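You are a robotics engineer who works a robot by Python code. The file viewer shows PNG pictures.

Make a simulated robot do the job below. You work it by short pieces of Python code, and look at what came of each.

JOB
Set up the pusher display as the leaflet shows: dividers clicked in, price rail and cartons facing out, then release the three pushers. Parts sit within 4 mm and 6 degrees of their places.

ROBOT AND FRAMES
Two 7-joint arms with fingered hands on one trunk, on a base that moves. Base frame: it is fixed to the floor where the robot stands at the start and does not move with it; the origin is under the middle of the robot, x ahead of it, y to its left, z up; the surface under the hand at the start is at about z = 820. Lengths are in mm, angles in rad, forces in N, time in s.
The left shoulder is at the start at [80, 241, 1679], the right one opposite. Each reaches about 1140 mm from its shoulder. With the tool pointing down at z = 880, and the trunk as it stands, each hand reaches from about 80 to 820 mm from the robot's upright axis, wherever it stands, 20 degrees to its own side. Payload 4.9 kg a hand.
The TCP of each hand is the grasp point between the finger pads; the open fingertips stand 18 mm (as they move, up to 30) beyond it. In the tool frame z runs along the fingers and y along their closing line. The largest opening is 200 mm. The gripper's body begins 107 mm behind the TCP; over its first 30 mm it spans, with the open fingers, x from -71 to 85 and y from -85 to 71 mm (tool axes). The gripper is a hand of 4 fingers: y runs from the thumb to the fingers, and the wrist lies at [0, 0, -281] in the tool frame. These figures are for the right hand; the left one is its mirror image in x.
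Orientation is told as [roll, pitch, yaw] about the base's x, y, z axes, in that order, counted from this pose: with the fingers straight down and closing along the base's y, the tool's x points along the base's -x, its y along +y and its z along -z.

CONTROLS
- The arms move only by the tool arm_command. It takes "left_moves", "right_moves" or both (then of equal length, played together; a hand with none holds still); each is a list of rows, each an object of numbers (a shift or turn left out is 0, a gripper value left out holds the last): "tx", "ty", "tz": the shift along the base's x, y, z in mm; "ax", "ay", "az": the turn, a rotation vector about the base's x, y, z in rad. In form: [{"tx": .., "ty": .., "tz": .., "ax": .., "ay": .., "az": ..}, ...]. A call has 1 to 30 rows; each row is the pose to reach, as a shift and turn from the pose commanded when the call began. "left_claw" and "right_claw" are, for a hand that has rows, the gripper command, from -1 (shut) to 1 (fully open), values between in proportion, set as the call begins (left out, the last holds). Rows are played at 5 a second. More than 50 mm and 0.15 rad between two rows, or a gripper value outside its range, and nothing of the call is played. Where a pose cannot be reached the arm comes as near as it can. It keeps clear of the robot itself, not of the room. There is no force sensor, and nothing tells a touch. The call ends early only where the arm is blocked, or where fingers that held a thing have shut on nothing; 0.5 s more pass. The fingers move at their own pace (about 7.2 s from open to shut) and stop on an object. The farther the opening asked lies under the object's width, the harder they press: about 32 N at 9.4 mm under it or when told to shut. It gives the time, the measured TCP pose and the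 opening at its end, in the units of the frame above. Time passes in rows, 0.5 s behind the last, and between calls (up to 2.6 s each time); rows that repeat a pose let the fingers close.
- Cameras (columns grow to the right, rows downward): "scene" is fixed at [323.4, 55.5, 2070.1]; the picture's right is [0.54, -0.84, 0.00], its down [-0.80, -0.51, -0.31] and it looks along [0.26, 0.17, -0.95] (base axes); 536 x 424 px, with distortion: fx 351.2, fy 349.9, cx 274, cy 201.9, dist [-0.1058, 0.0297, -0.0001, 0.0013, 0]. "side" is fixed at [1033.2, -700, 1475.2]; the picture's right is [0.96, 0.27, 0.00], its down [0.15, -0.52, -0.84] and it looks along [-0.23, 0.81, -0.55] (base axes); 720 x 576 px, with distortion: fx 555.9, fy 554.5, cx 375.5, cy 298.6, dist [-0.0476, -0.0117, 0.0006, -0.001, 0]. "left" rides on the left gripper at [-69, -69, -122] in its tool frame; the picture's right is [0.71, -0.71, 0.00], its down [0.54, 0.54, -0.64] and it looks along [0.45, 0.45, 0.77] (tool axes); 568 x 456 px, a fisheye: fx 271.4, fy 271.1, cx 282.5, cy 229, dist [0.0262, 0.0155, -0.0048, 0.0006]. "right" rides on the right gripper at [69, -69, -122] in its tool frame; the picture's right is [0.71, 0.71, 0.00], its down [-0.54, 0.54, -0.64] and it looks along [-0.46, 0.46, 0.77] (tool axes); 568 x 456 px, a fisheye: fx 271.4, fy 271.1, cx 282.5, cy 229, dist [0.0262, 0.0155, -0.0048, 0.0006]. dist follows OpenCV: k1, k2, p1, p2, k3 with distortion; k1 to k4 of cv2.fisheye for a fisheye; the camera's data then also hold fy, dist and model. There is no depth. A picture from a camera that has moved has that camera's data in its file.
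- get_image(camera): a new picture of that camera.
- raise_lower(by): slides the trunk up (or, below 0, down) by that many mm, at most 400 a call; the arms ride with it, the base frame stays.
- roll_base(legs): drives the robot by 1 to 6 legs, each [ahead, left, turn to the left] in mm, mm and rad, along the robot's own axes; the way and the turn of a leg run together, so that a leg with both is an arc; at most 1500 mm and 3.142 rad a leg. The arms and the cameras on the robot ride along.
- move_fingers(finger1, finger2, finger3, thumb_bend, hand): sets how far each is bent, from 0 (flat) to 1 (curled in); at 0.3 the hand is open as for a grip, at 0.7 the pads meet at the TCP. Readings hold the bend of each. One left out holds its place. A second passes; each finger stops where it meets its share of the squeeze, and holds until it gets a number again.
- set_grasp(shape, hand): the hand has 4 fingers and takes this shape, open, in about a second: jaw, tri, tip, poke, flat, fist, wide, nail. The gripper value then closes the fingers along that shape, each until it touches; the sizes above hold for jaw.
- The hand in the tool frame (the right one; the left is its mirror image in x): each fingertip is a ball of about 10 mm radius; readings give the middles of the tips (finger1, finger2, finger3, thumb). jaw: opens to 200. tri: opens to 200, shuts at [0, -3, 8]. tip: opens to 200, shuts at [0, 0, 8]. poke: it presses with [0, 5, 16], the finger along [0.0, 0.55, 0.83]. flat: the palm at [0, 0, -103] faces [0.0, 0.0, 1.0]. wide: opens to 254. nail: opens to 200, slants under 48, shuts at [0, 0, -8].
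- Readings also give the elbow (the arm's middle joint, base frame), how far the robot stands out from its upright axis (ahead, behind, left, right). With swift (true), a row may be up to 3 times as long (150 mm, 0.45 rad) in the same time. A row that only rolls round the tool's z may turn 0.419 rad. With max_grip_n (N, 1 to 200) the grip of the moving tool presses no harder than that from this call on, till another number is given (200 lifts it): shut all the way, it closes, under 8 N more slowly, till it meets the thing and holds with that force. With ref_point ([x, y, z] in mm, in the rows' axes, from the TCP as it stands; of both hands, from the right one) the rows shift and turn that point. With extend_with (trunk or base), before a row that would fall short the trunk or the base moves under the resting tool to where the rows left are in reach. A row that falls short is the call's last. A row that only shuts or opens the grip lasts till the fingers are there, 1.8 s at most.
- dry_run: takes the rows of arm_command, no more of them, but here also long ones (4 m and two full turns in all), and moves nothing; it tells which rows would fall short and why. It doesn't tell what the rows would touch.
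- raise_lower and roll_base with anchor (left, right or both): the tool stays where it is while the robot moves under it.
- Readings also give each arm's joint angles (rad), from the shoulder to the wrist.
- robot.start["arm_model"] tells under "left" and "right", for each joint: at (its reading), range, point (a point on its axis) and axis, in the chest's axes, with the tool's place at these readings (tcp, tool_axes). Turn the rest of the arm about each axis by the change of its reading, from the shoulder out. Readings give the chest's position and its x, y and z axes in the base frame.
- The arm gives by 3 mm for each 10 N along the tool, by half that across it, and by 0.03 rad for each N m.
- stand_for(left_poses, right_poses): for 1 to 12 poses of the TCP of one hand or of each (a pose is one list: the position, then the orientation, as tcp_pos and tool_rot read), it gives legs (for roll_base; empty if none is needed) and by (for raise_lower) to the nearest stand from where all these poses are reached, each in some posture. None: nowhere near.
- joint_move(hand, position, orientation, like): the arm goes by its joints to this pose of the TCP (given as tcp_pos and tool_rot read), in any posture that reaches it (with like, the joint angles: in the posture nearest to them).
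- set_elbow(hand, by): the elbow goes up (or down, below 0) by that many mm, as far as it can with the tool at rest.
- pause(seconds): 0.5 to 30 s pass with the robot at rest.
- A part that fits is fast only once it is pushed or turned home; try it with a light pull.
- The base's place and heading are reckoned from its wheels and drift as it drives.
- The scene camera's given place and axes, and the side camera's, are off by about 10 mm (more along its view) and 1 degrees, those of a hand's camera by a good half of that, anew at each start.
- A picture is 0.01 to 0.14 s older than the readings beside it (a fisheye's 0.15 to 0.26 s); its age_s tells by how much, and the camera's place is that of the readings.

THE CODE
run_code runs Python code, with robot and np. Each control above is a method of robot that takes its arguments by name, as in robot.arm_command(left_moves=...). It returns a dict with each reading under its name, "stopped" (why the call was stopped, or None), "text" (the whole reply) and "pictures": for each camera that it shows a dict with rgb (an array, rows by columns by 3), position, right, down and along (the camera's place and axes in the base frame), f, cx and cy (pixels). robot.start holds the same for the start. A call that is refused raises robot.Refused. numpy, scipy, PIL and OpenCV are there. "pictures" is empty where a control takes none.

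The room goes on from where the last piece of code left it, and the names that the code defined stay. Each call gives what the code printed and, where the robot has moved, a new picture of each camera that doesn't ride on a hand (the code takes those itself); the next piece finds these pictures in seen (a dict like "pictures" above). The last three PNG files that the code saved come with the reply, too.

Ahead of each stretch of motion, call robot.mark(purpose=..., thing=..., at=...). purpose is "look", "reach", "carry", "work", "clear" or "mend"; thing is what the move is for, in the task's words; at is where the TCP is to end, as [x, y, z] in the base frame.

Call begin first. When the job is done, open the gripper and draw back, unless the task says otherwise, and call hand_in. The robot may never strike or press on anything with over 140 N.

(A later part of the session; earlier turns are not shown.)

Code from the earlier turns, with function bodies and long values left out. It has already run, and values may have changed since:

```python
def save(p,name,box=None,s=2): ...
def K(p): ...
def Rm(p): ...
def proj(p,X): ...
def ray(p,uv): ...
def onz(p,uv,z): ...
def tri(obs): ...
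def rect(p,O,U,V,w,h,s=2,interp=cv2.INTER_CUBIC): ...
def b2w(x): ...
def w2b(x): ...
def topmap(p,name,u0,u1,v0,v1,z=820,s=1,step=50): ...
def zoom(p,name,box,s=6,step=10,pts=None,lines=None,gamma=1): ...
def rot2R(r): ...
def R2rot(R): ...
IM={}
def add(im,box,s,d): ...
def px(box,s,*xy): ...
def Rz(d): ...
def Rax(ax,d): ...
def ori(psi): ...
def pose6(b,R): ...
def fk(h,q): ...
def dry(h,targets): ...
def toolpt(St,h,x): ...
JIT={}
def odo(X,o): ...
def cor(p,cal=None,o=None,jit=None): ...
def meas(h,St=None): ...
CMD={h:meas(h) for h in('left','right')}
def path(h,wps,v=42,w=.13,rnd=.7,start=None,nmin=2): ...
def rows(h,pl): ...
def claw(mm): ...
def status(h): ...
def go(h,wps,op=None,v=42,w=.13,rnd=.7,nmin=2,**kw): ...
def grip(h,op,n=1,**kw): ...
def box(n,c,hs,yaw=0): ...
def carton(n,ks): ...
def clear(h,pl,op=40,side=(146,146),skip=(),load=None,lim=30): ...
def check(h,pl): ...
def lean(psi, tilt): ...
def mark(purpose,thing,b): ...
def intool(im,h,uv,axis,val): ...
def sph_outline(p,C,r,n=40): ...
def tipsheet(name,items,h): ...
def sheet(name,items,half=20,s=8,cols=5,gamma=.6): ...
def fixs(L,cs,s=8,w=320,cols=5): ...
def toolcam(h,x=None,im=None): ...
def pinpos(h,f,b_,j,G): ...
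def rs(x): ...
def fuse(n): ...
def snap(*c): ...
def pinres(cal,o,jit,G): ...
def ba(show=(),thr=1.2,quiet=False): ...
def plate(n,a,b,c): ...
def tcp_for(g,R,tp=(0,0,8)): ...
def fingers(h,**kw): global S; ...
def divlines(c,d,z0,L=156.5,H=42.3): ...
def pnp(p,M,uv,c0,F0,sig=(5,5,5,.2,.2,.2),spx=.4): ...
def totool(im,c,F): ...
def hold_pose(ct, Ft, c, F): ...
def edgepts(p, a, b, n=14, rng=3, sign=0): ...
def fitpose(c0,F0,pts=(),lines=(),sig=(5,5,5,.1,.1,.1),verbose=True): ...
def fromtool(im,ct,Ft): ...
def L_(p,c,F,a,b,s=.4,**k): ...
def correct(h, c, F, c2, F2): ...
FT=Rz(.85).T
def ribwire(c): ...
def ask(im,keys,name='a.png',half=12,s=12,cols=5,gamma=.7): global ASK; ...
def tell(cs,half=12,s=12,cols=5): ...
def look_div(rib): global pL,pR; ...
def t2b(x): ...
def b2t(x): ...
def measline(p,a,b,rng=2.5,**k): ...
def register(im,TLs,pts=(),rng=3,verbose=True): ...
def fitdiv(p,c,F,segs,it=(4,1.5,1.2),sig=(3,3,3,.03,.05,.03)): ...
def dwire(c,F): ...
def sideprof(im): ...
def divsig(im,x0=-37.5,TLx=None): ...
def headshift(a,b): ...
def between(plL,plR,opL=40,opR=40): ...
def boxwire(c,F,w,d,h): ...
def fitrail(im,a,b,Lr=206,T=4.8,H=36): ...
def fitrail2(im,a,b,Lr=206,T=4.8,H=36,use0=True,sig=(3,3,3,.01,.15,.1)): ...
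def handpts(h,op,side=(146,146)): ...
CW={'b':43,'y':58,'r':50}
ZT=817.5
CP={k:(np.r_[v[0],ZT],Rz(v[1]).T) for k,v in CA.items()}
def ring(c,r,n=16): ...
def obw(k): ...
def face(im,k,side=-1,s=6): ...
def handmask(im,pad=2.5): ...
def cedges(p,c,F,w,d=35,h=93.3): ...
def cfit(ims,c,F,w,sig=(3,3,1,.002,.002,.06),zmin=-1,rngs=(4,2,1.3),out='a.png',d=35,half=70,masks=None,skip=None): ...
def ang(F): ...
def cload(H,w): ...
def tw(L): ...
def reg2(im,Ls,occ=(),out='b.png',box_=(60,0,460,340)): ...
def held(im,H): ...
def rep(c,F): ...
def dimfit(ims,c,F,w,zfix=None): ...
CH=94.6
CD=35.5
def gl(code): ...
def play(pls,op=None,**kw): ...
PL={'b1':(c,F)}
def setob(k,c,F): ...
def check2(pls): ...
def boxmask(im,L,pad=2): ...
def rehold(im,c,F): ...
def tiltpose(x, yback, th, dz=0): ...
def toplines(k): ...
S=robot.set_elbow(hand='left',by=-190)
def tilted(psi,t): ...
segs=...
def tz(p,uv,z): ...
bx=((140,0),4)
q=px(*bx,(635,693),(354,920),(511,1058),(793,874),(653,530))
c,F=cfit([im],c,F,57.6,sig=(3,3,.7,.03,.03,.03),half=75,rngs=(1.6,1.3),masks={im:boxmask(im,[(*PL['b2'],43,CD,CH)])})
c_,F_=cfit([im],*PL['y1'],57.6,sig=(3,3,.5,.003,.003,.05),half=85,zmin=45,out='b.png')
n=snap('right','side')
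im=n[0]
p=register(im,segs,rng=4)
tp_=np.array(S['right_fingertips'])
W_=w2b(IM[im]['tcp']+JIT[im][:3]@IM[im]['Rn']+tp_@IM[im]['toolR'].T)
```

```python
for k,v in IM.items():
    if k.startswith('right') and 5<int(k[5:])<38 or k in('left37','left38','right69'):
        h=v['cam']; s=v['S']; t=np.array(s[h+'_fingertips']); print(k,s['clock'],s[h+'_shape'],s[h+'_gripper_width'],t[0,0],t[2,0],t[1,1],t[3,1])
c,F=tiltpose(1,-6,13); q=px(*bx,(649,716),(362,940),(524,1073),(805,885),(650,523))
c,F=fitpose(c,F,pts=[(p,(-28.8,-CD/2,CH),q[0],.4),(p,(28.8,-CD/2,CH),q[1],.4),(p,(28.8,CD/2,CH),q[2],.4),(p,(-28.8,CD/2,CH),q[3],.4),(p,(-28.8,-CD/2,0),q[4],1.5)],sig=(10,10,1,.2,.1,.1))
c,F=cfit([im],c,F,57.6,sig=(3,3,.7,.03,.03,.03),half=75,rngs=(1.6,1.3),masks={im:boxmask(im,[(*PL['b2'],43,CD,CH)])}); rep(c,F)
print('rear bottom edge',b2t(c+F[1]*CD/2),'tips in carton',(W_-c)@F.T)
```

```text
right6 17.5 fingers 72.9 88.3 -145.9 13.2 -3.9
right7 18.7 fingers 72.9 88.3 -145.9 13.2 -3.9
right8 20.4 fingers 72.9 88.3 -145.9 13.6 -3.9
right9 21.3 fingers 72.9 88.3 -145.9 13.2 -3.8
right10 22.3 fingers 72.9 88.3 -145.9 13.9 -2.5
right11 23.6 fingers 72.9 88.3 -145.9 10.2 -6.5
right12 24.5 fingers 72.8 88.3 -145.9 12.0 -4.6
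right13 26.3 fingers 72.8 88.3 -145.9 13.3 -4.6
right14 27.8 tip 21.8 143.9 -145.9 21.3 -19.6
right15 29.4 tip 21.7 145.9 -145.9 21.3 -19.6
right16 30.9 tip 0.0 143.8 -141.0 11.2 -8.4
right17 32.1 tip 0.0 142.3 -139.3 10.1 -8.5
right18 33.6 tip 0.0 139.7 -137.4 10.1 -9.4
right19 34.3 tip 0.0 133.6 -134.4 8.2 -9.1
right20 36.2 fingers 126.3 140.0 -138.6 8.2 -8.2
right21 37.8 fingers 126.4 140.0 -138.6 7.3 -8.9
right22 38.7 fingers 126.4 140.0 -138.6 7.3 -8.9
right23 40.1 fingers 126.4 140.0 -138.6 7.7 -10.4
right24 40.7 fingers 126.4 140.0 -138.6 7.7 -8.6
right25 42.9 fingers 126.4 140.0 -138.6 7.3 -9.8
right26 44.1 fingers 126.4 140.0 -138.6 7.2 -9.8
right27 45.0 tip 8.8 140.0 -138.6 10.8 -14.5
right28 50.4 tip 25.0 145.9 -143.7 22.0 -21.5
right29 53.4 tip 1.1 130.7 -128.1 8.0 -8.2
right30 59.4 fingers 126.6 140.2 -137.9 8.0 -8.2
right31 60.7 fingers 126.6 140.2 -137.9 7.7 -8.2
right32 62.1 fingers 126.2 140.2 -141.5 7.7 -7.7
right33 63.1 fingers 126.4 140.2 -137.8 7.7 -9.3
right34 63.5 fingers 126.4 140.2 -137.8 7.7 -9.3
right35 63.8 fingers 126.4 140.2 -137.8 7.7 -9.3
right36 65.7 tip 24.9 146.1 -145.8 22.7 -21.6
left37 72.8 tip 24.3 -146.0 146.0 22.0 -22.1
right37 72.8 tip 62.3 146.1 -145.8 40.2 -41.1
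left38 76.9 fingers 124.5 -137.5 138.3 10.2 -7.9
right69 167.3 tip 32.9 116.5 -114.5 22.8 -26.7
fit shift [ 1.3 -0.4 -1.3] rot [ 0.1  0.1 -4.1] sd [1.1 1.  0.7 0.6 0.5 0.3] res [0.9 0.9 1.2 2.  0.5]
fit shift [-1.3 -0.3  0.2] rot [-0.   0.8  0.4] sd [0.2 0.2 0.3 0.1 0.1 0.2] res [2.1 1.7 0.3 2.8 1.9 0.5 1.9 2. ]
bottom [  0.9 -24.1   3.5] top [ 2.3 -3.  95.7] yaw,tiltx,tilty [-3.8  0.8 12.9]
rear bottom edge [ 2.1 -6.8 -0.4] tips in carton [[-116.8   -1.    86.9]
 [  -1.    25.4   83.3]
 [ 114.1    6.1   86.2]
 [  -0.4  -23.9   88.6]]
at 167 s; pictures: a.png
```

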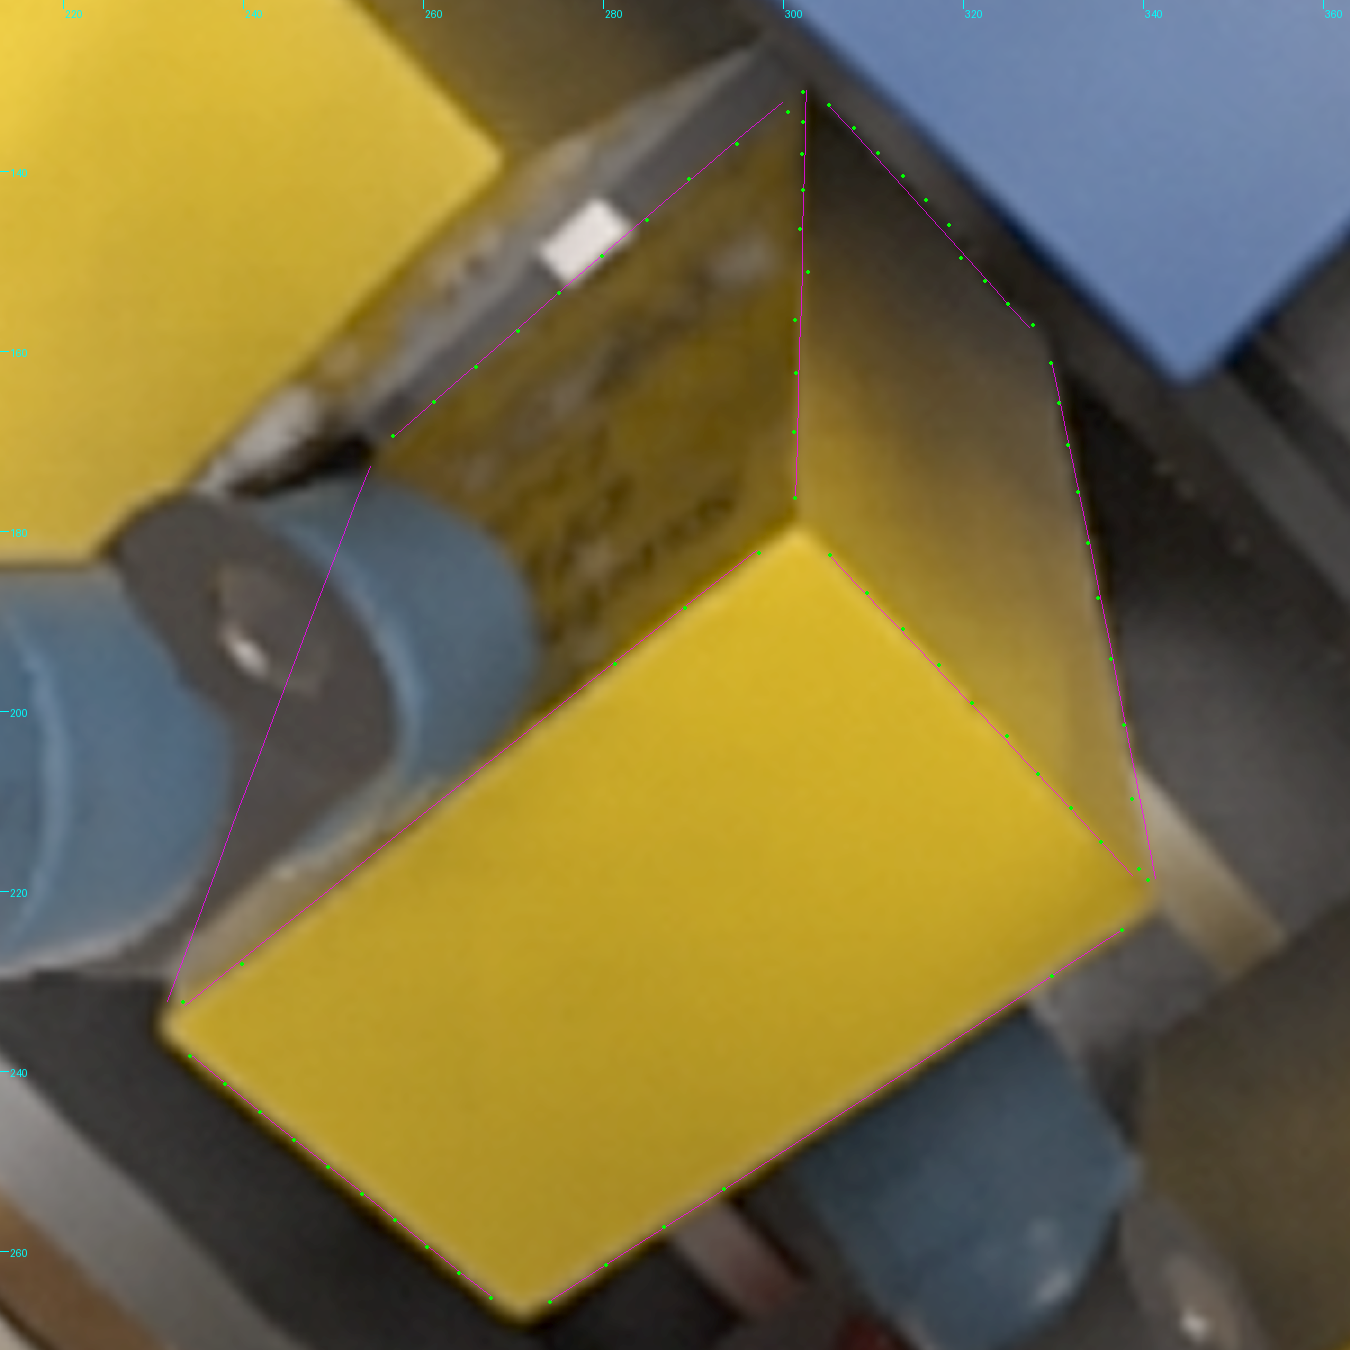

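```python
HR=rehold(im,c,F)
def yawed(cf,a):
    c,F=cf; Q=Rz(a); return c,F@Q.T
w=[correct('right',c,F,*yawed(tiltpose(x,y,t,z),a)) for x,y,t,z,a in((.6,-7.5,13.1,.8,-3.2),(0,-9.8,13.6,.8,-1.8),(0,-10,13.6,-.8,-1.6))]
play({'right':w})
n=snap('right'); im=n[0]
mark('clear','yellow carton',CMD['right'][0]+[0,-22,15])
grip('right',41,n=3)
n2=snap('right','side')
p=register(im,segs,rng=4)
c,F=cfit([im],*held(im,HR),57.6,sig=(3,3,.7,.03,.03,.03),half=75,masks={im:boxmask(im,[(*PL['b2'],43,CD,CH)])}); rep(c,F); print('rear bottom edge',b2t(c+F[1]*CD/2))
im=n2[0]; p=register(im,segs,rng=4)
zoom(p,'b.png',(140,0,480,300),4,20,lines=tw(segs+toplines('y1')+toplines('b2')),gamma=.7)
tp_=np.array(S['right_fingertips']); W_=w2b(IM[im]['tcp']+JIT[im][:3]@IM[im]['Rn']+tp_@IM[im]['toolR'].T); print(b2t(W_))
```

```text
right tcp [-137.4  659.5  926.5] err [-1.  -0.2  0.2] roterr [-0.07, -0.06, -0.13] w 32.9 elbow [ 268.8  657.5 1220.3] q [0.084, 0.66, -1.489, 1.532, 0.979, -1.637, 1.405] 
  tips [[115.6, 0.5, 6.4], [0.0, 22.8, 7.8], [-114.5, -0.1, 7.4], [0.9, -26.7, 7.1]] bend [0.26, 0.65, 0.26, 0.62] chest z 1569.5 t 168.3
snap ['right70']
right tcp [-137.3  659.5  926.8] err [-0.9 -0.2  0.5] roterr [-0.07, -0.06, -0.13] w 42.0 elbow [ 268.8  657.5 1220.3] q [0.084, 0.66, -1.487, 1.532, 0.979, -1.637, 1.405] 
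  tips [[115.6, 0.5, 6.4], [-0.2, 27.5, 7.8], [-114.5, -0.1, 7.4], [0.1, -31.5, 6.5]] bend [0.26, 0.63, 0.26, 0.6] chest z 1569.6 t 169.6
snap ['right71', 'side71']
reg right70 [ 0.2  0.9 -2.4] [0.0, 0.13, -0.05] [1.4 0.6 2.2 2.5 1.  2.5 3. ]
fit shift [ 0.3 -1.   0.2] rot [-0.6 -0.3 -0.4] sd [0.2 0.3 0.3 0.2 0.1 0.2] res [4.7 1.4 1.  2.1 2.4 0.3 3.  1.8]
bottom [ -0.1 -27.2   5.6] top [ 0.3 -4.3 97.4] yaw,tiltx,tilty [-1.6  0.3 14. ]
rear bottom edge [  0.4 -10.    1.3]
reg right71 [-0.1  0.8 -3.4] [0.02, 0.08, -0.01] [1.2 0.6 2.1 2.6 1.1 2.2 3.2]
[[-115.4   -3.7   88.9]
 [   0.2   21.9   78.1]
 [ 114.7   -3.5   86.6]
 [   0.3  -33.5   98.3]]
at 170 s; pictures: scene, side, a.png, b.png
```

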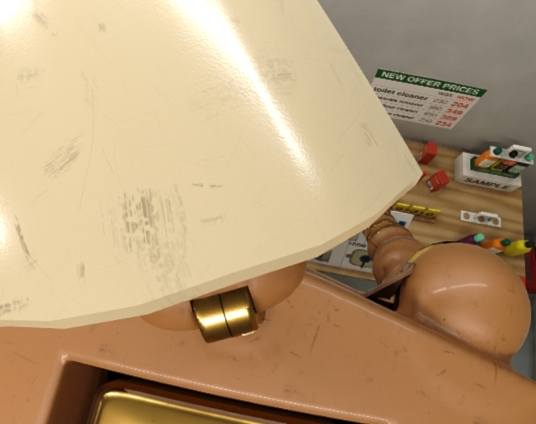

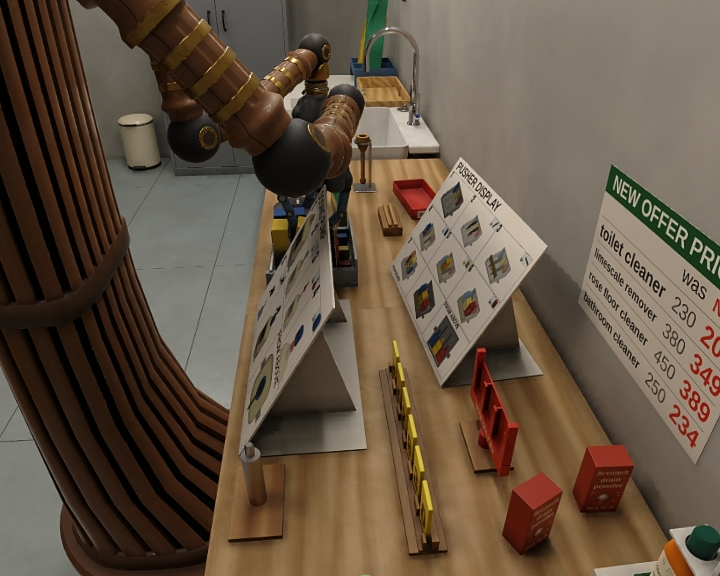

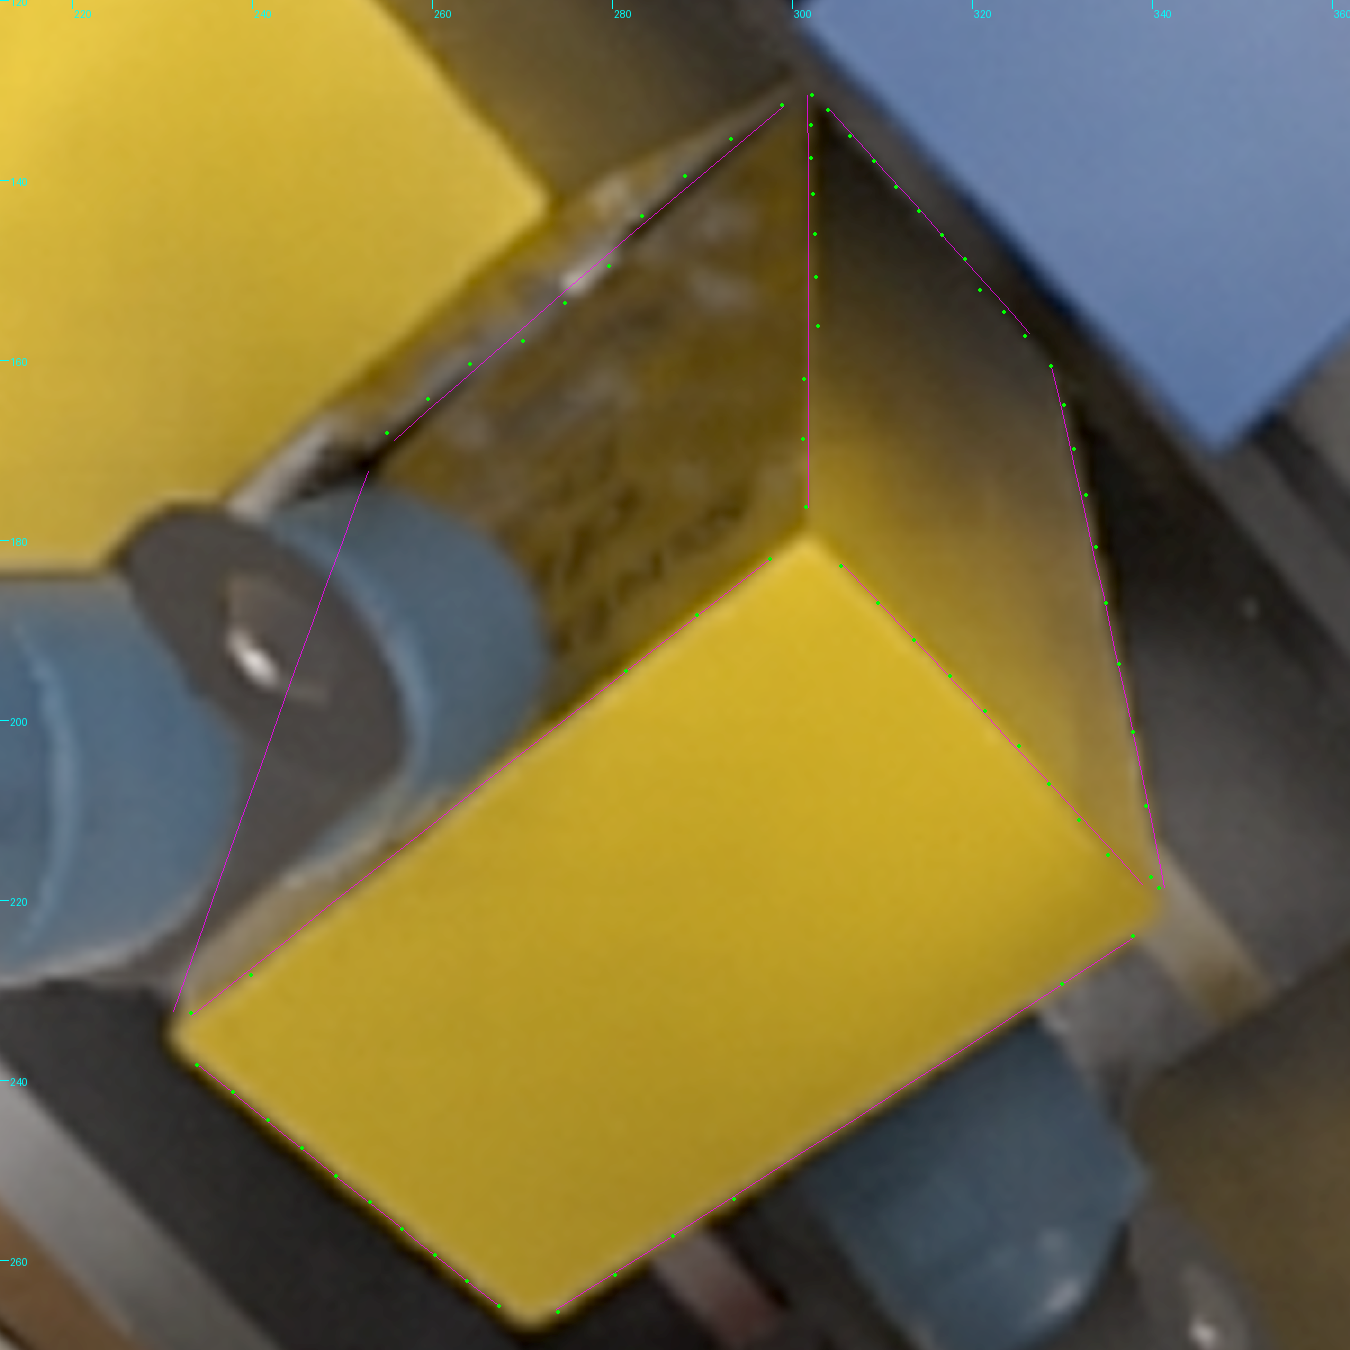

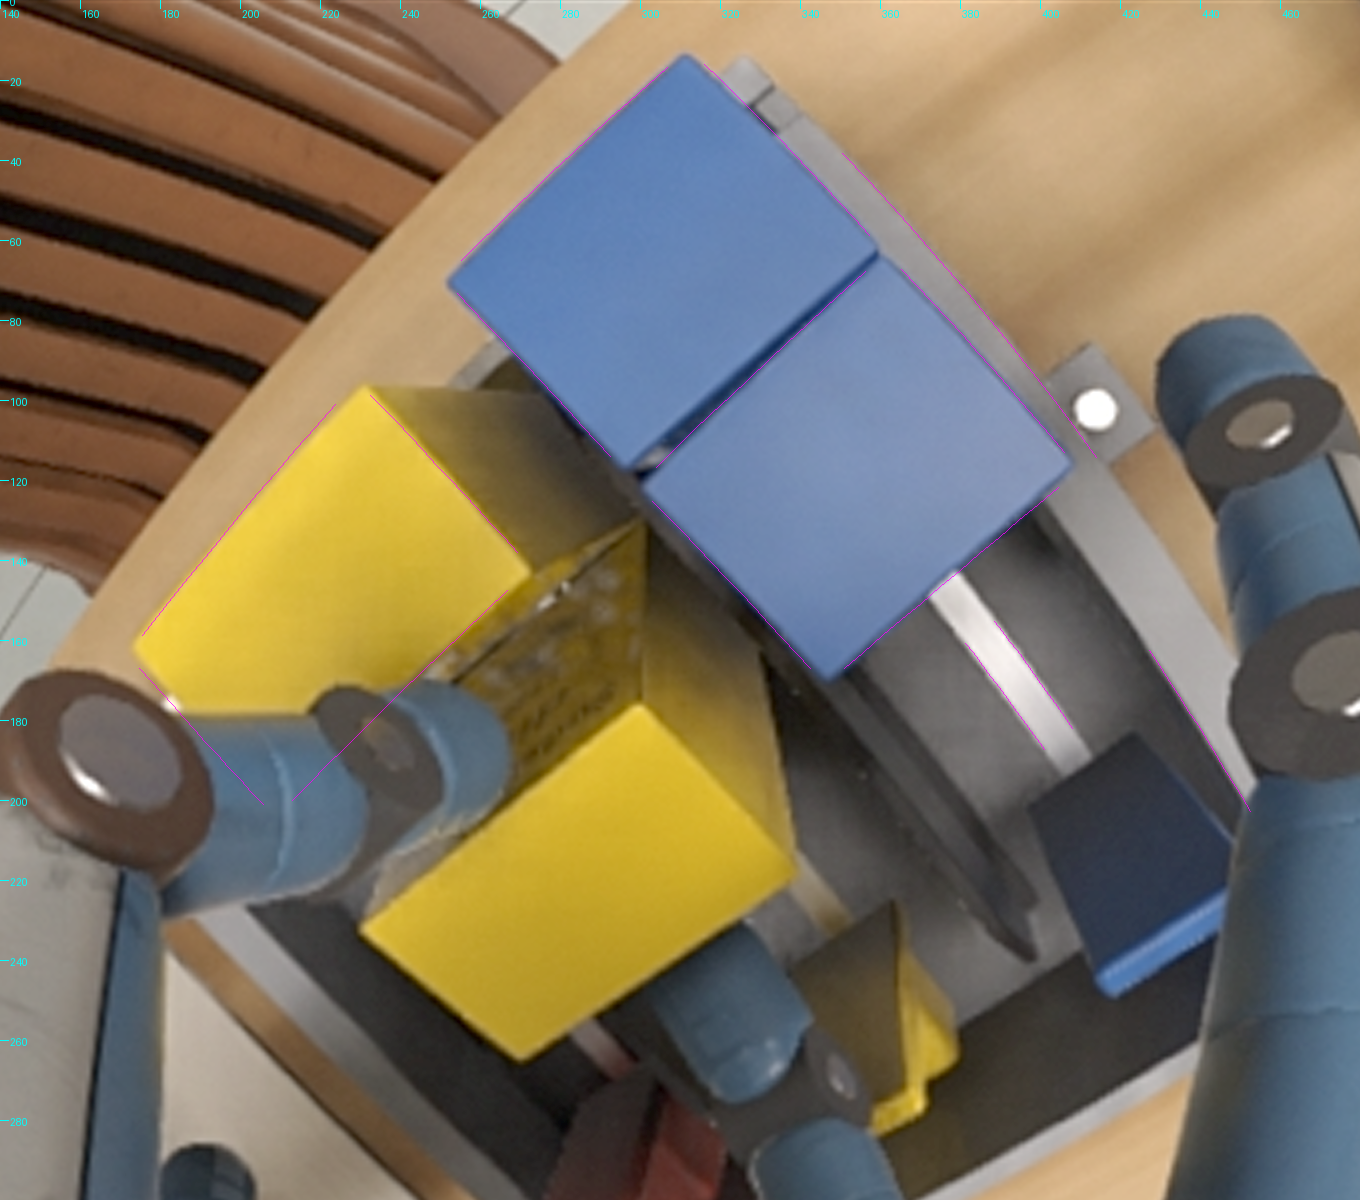

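```python
p0,Rc=CMD['right']
plR=[(p0+[0,y,z],Rc) for y,z in((-.5,3),(-2,6.5),(-6,9.5),(-11,11),(-15,14),(-15,24),(-10,42),(-4,60),(0,70))]
clear('right',plR,op=(27.5,31.5),side=(115,115),lim=15)
play({'right':plR})
n=snap('right','side'); im=n[0]
segs=[((-64,12,.2),(-64,50,.2)),((-72,12,.2),(-72,50,.2)),((-105.5,-70,32),(-105.5,60,32)),((-92.6,25,32),(-92.6,75,32)),((4,25,.2),(4,50,.2)),((-4,25,.2),(-4,50,.2)),((70,-81.8,36),(100,-81.8,36)),((70,-86.6,36),(100,-86.6,36))]+[toplines('b1')[i] for i in(0,1,3)]
p=register(im,segs,rng=4)
PL['y2']=(t2b([0,-27.7,.5]),FT)
def allfit(im,keys):
    for k in keys:
        c,F=PL[k]; a_=ang(F)[0]; c=np.r_[c[:2],828.6]
        PL[k]=cfit([im],c,Rz(a_).T,CW[k[0]],sig=(3,3,.3,.001,.001,.06),zmin=90,out=None,rngs=(3,2,1.3),skip=lambda a,b:a[2]<90); print(k,end=' '); rep(*PL[k]); setob(k,*PL[k])
allfit(im,['b1','b2','y1','y2'])
zoom(p,'b.png',(140,0,480,300),4,20,lines=tw(segs+toplines('y1')+toplines('b2')+toplines('y2')),gamma=.7)
```

```text
clear 9 {'py': (13.3, 'f2b', 0), 'b2': (13.0, 'f1tip', 0), 'y1': (3.0, 'thtip', 0)}
right tcp [-137.4  659.9  995.3] err [-1.1  0.2 -1. ] roterr [-0.07, 0.05, -0.13] w 40.7 elbow [ 274.2  675.4 1235.3] q [0.091, 0.714, -1.454, 1.663, 1.045, -1.74, 1.497] 
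  tips [[145.9, 0.2, -12.3], [0.4, 30.0, 7.9], [-145.5, 0.7, -12.9], [0.2, -30.0, 8.3]] bend [0.0, 0.62, 0.0, 0.62] chest z 1569.2 t 171.8
snap ['right72', 'side72']
reg right72 [-0.1  1.1 -2.9] [-0.33, 0.15, -0.03] [1.7 0.4 1.8 0.5 0.5 1.3 0.9 1.  1.5 2.  1.3]
fit shift [-0.2 -0.7 -0. ] rot [ 0.  -0.   1.1] sd [0.1 0.2 0.3 0.1 0.1 0.5] res [1.8 1.9 1.1 1.3]
b1 bottom [-68.5 -64.1   0.5] top [-68.5 -64.1  95.1] yaw,tiltx,tilty [ 0.8 -0.  -0. ]
fit shift [ 0.1 -0.1 -0.2] rot [-0.   0.   1.3] sd [0.2 0.2 0.3 0.1 0.1 0.5] res [3.9 2.4 2.8 1.3]
b2 bottom [-69.3 -27.5   0.3] top [-69.3 -27.5  94.9] yaw,tiltx,tilty [3.9 0.  0. ]
fit shift [-0.1 -0.3 -0. ] rot [ 0.  -0.  -1.1] sd [0.2 0.2 0.3 0.1 0.1 0.5] res [1.5 5.2 0.6 3.2]
y1 bottom [ -0.2 -63.6   0.5] top [ -0.2 -63.7  95.1] yaw,tiltx,tilty [-1.3 -0.  -0. ]
fit shift [-0.5 -0.2  0.1] rot [ 0.   0.  -0.9] sd [0.2 0.2 0.3 0.1 0.1 0.5] res [5.4 1.1 0.3]
y2 bottom [ -0.5 -27.9   0.6] top [ -0.5 -27.9  95.2] yaw,tiltx,tilty [-0.9  0.  -0. ]
at 172 s; pictures: scene, side, b.png
```

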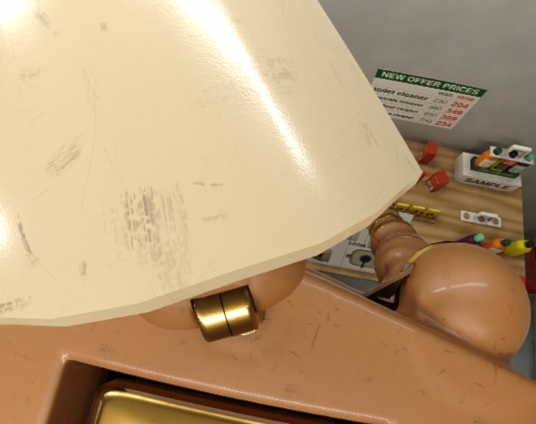

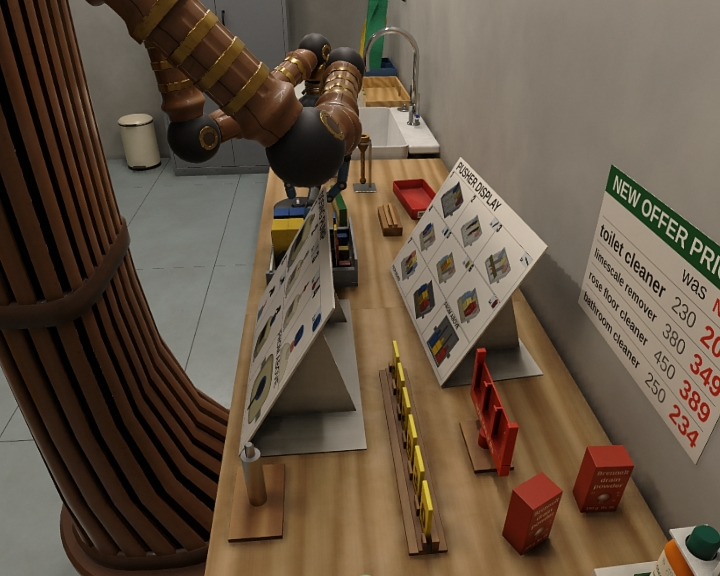

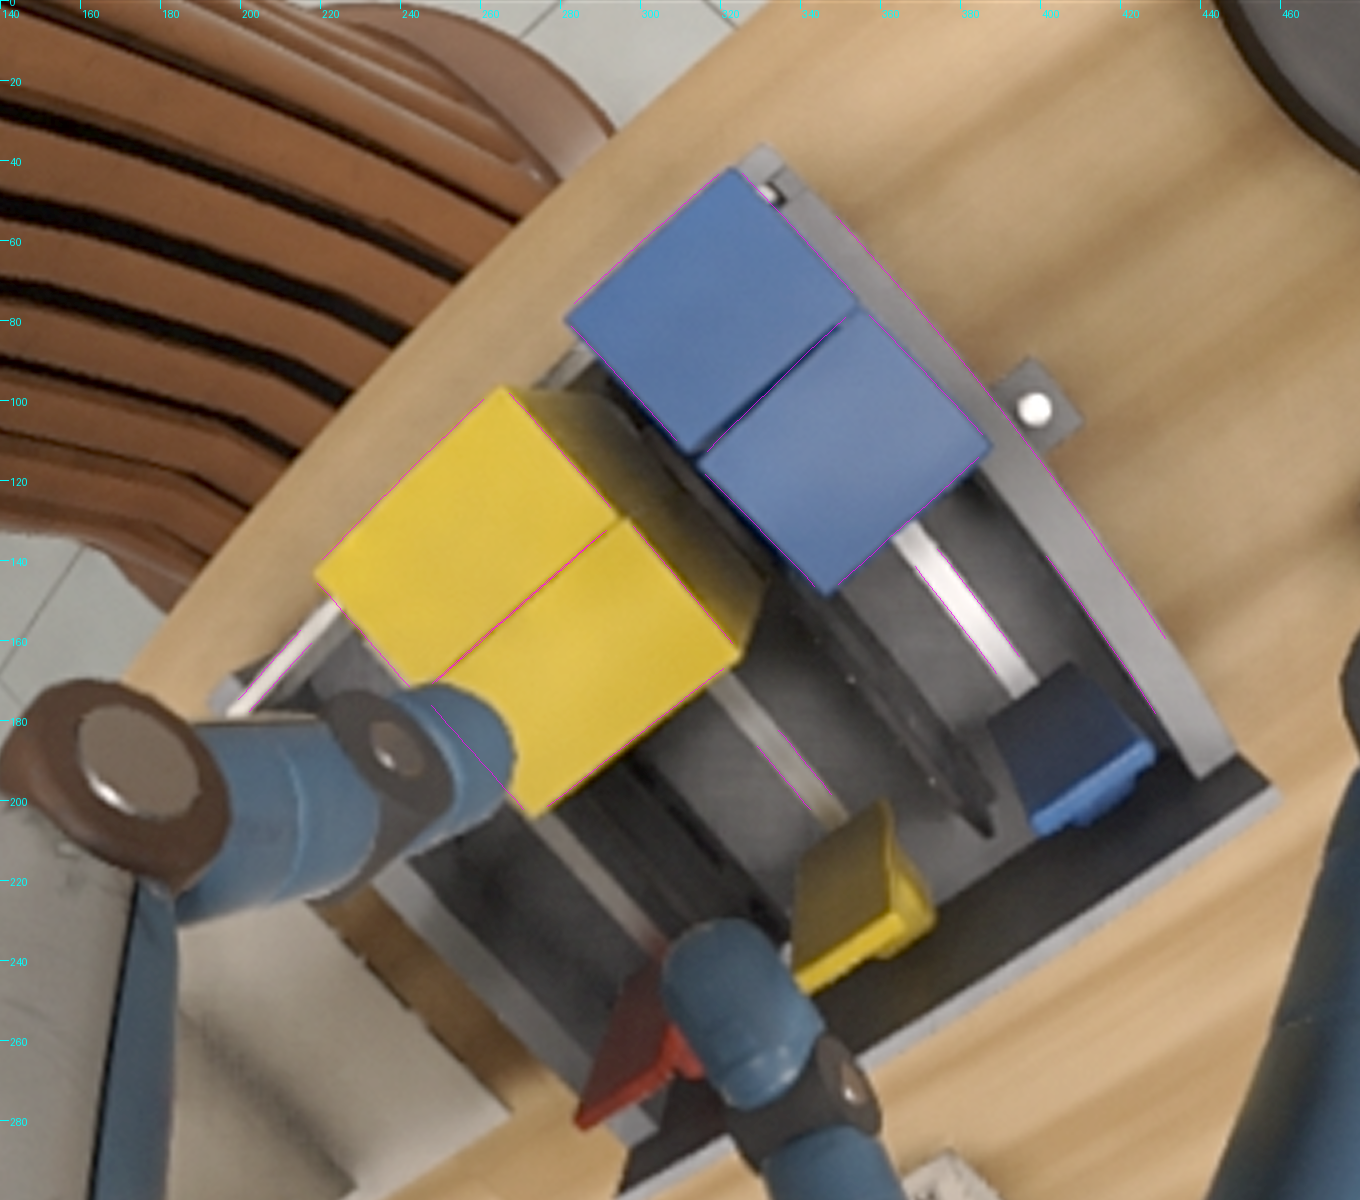

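```python
CW['r']=50
Rr2=lean(27,-5); gr2=tcp_for(np.array([613.5,948.8,ZT+CH-11]),Rr2); print(gr2)
pR0=CMD['right'][0]
plR=path('right',[([-135,760,1025],tilted(-85,10)),([-90,850,1030],tilted(-75,3)),([60,865,1025],ori(-55)),([470,875,1025],ori(5)),([606,935,1010],Rr2),(gr2+[0,0,60],Rr2)],v=46,w=.14)
clear('right',plR[:6],op=58,side=(146,115)); clear('right',plR,op=58,side=(146,60)); clear('right',plR,op=58,side=(146,146)); check2({'right':plR})
clear('right',[(gr2+[0,0,z],Rr2) for z in(40,20,0)],op=58,side=(146,5),skip=('r2',))
```

```text
[613.2 949.4 909.1]
clear 6 {}
clear 23 {'leafD': (24.5, 'f1tip', 16), 'sample': (18.2, 'tha', 22), 'redstand': (27.7, 'f2tip', 22)}
clear 23 {'leafD': (14.0, 'f3tip', 0), 'leafP': (4.7, 'f3tip', 12), 'sample': (18.2, 'tha', 22), 'redstand': (27.7, 'f2tip', 22)}
23 every row is in reach
right fingertips at the last pose, as now bent (base frame): [[1013.0, -325.0, 994.0], [1086.0, -197.0, 960.0], [1205.0, -106.0, 969.0], [1131.0, -237.0, 960.0]]
right max step 44.5 0.116
clear 3 {'redstand': (-2.5, 'f2b', 2), 'sample': (18.2, 'tha', 2)}
at 172 s; pictures: scene, side
```

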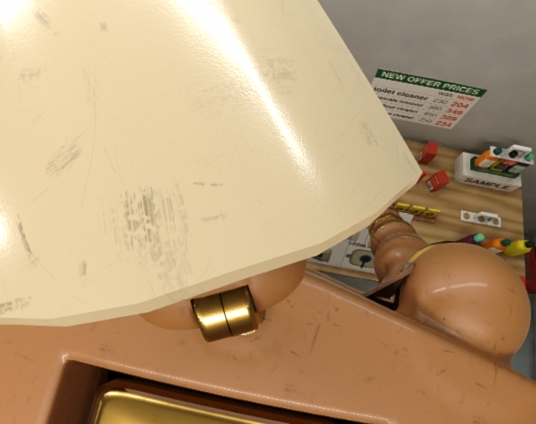

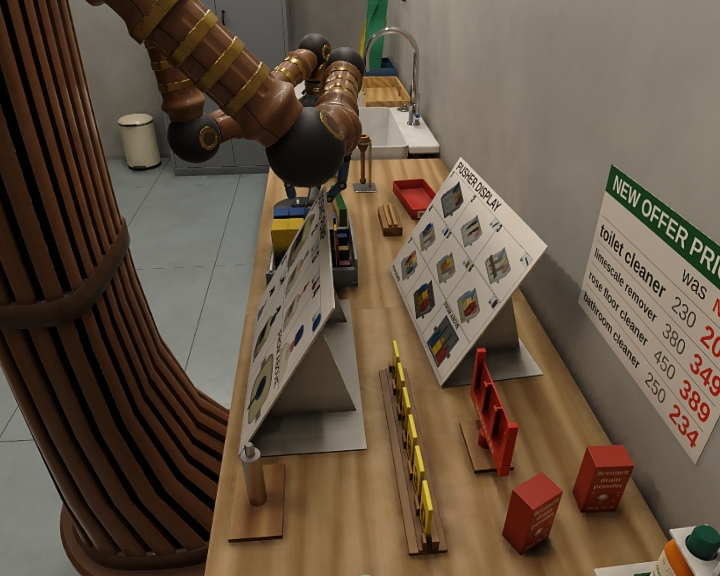

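```python
mark('reach','red carton',gr2)
fingers('right',finger3=1.0,finger2=.595,thumb_bend=.595)
assert abs(S['right_fingertips'][2][0])<135
play({'right':plR})
n=snap('right','side'); im=n[0]
zoom(cor(im),'b.png',(0,0,568,456),2.3,50,lines=boxwire(*CP['r2'],50,CD,CH)+boxwire(*CP['r1'],50,CD,CH)+obw('redstand'),gamma=.8)
zoom(cor(n[1]),'c.png',(400,280,700,576),4,20,gamma=.7)
```

```text
right tcp [-137.4  660.   995.5] err [-1.   0.3 -0.8] roterr [-0.07, -0.06, -0.13] w 136.5 elbow [ 271.9  677.8 1234.5] q [0.091, 0.714, -1.452, 1.662, 1.047, -1.74, 1.497] 
  tips [[145.9, 0.2, -12.3], [0.1, 37.1, 7.2], [-116.3, -0.3, 6.2], [0.1, -36.9, 7.8]] bend [0.0, 0.59, 0.26, 0.59] chest z 1569.2 t 173.1
right tcp [612.2 949.3 969.1] err [-1.  -0.1  0. ] roterr [-0.14, -0.07, -0.1] w 136.5 elbow [ 658.   600.4 1436.7] q [1.127, 1.304, -1.969, 1.288, 1.382, -1.208, -1.763] 
  tips [[145.9, 0.2, -12.3], [0.1, 37.1, 7.2], [26.1, -0.3, -56.3], [0.1, -36.9, 7.8]] bend [0.0, 0.59, 0.99, 0.59] chest z 1570.0 t 178.9
snap ['right73', 'side73']
at 179 s; pictures: scene, side, b.png, c.png
```

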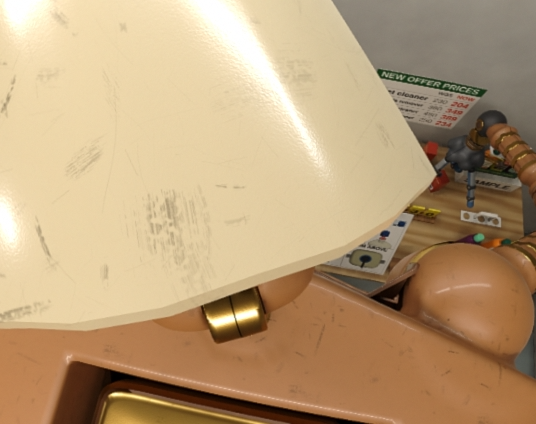

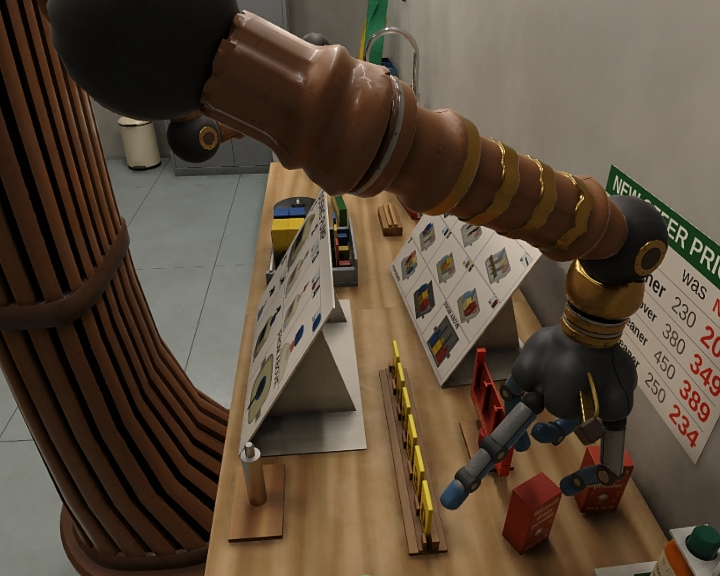

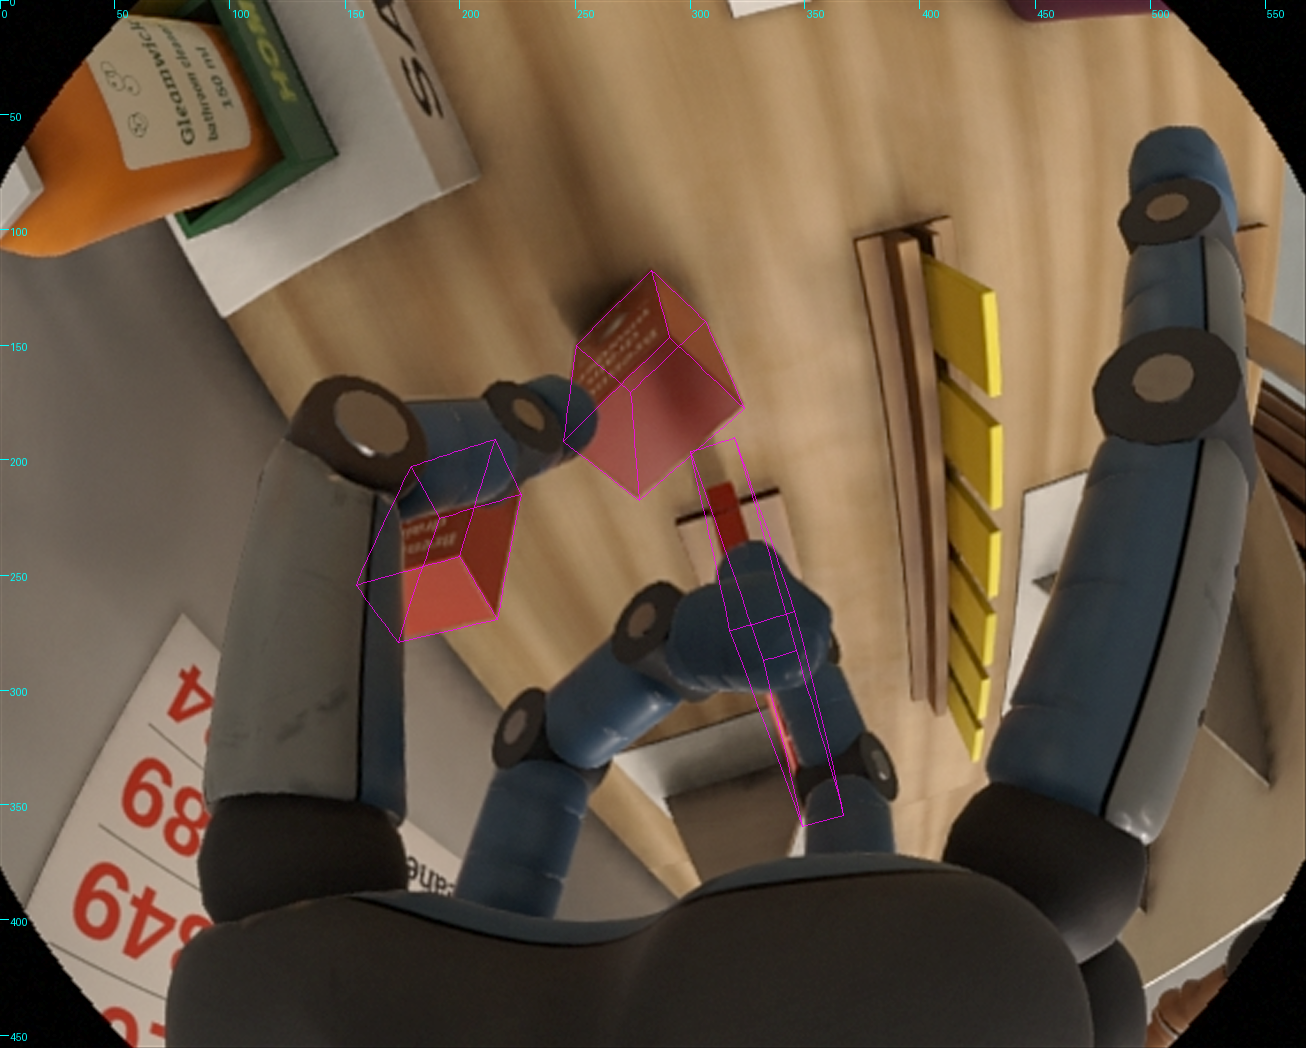

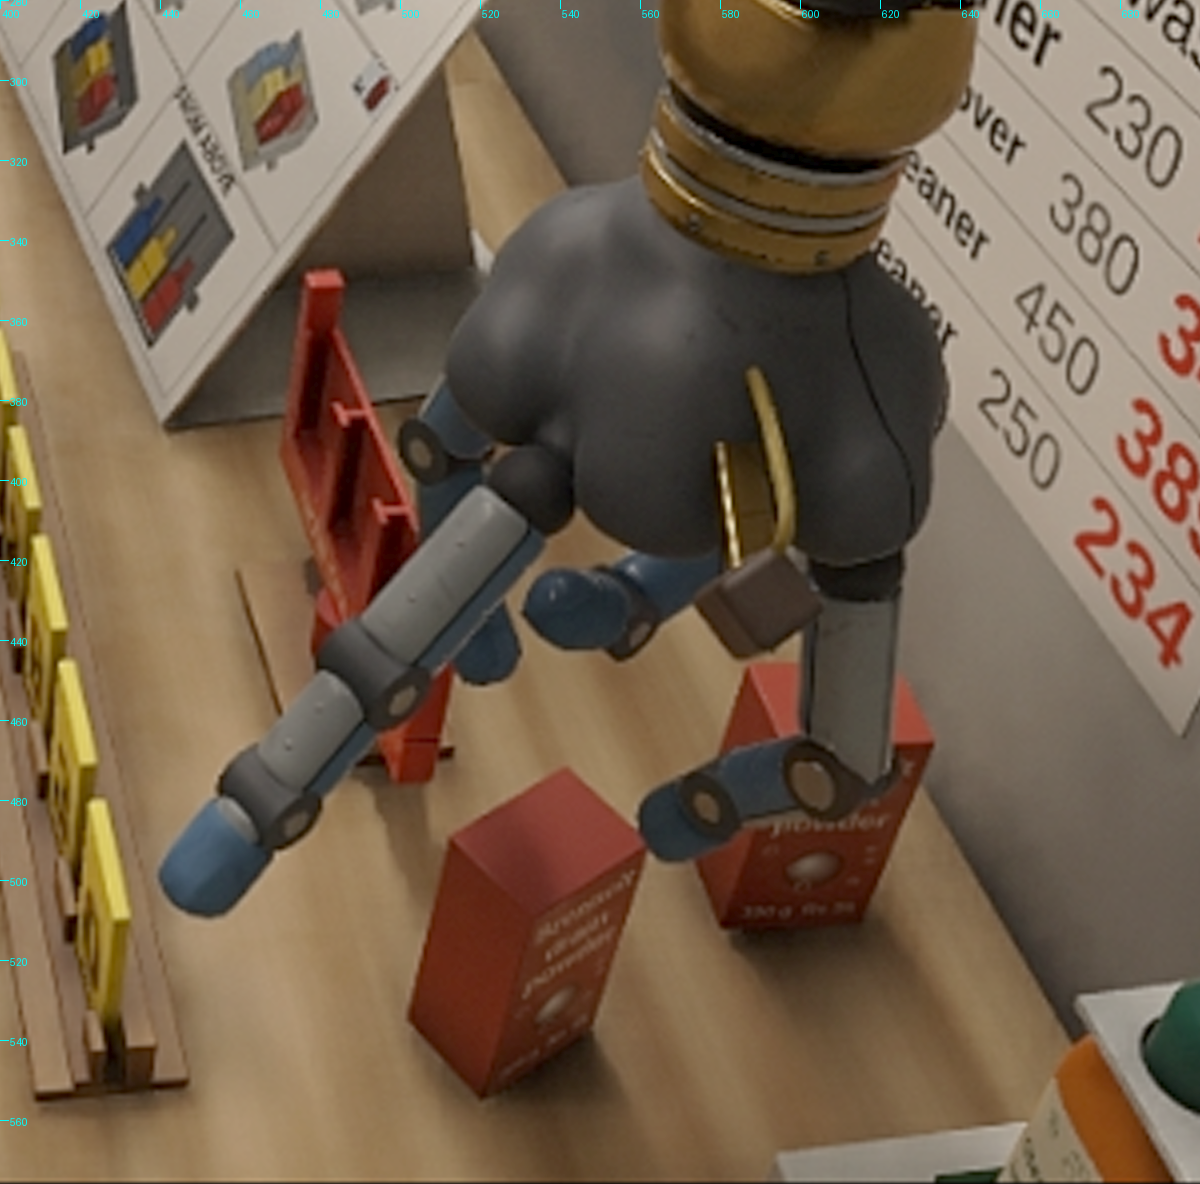

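```python
cr2=cfit(['right73'],*CP['r2'],50,half=60); print(cr2[0],ang(cr2[1])); dimfit(['right73','side55'],*cr2,50,817.6); print(w2b(IM[im]['tcp'])-CMD['right'][0])
box('redstand2',[455.5,934,881],[80,8,63.5],1)
zoom(cor('right45'),'b.png',(390,110,510,260),7,20,lines=obw('redstand2'),gamma=.7)
zoom(cor('side55'),'c.png',(450,335,550,490),7,20,lines=obw('redstand2'),gamma=.7)
```

```text
fit shift [-1.  -1.5  1. ] rot [ 0.1 -0.  -0.2] sd [0.2 0.2 0.5 0.1 0.1 0.3] res [1.6 4.4 1.7 2.3 3.1 2.2 0.9 0.9 0.5]
[615.2 948.6 818.5] [116.8   0.1  -0. ]
c [614.4 948.6 817.8] dims [50.8 34.6 94.1] sd [0.7 0.5 0.5 0.3 0.3 0.2 0.5]
[-1.5  0.7 -1.2]
at 179 s; pictures: a.png, b.png, c.png
```

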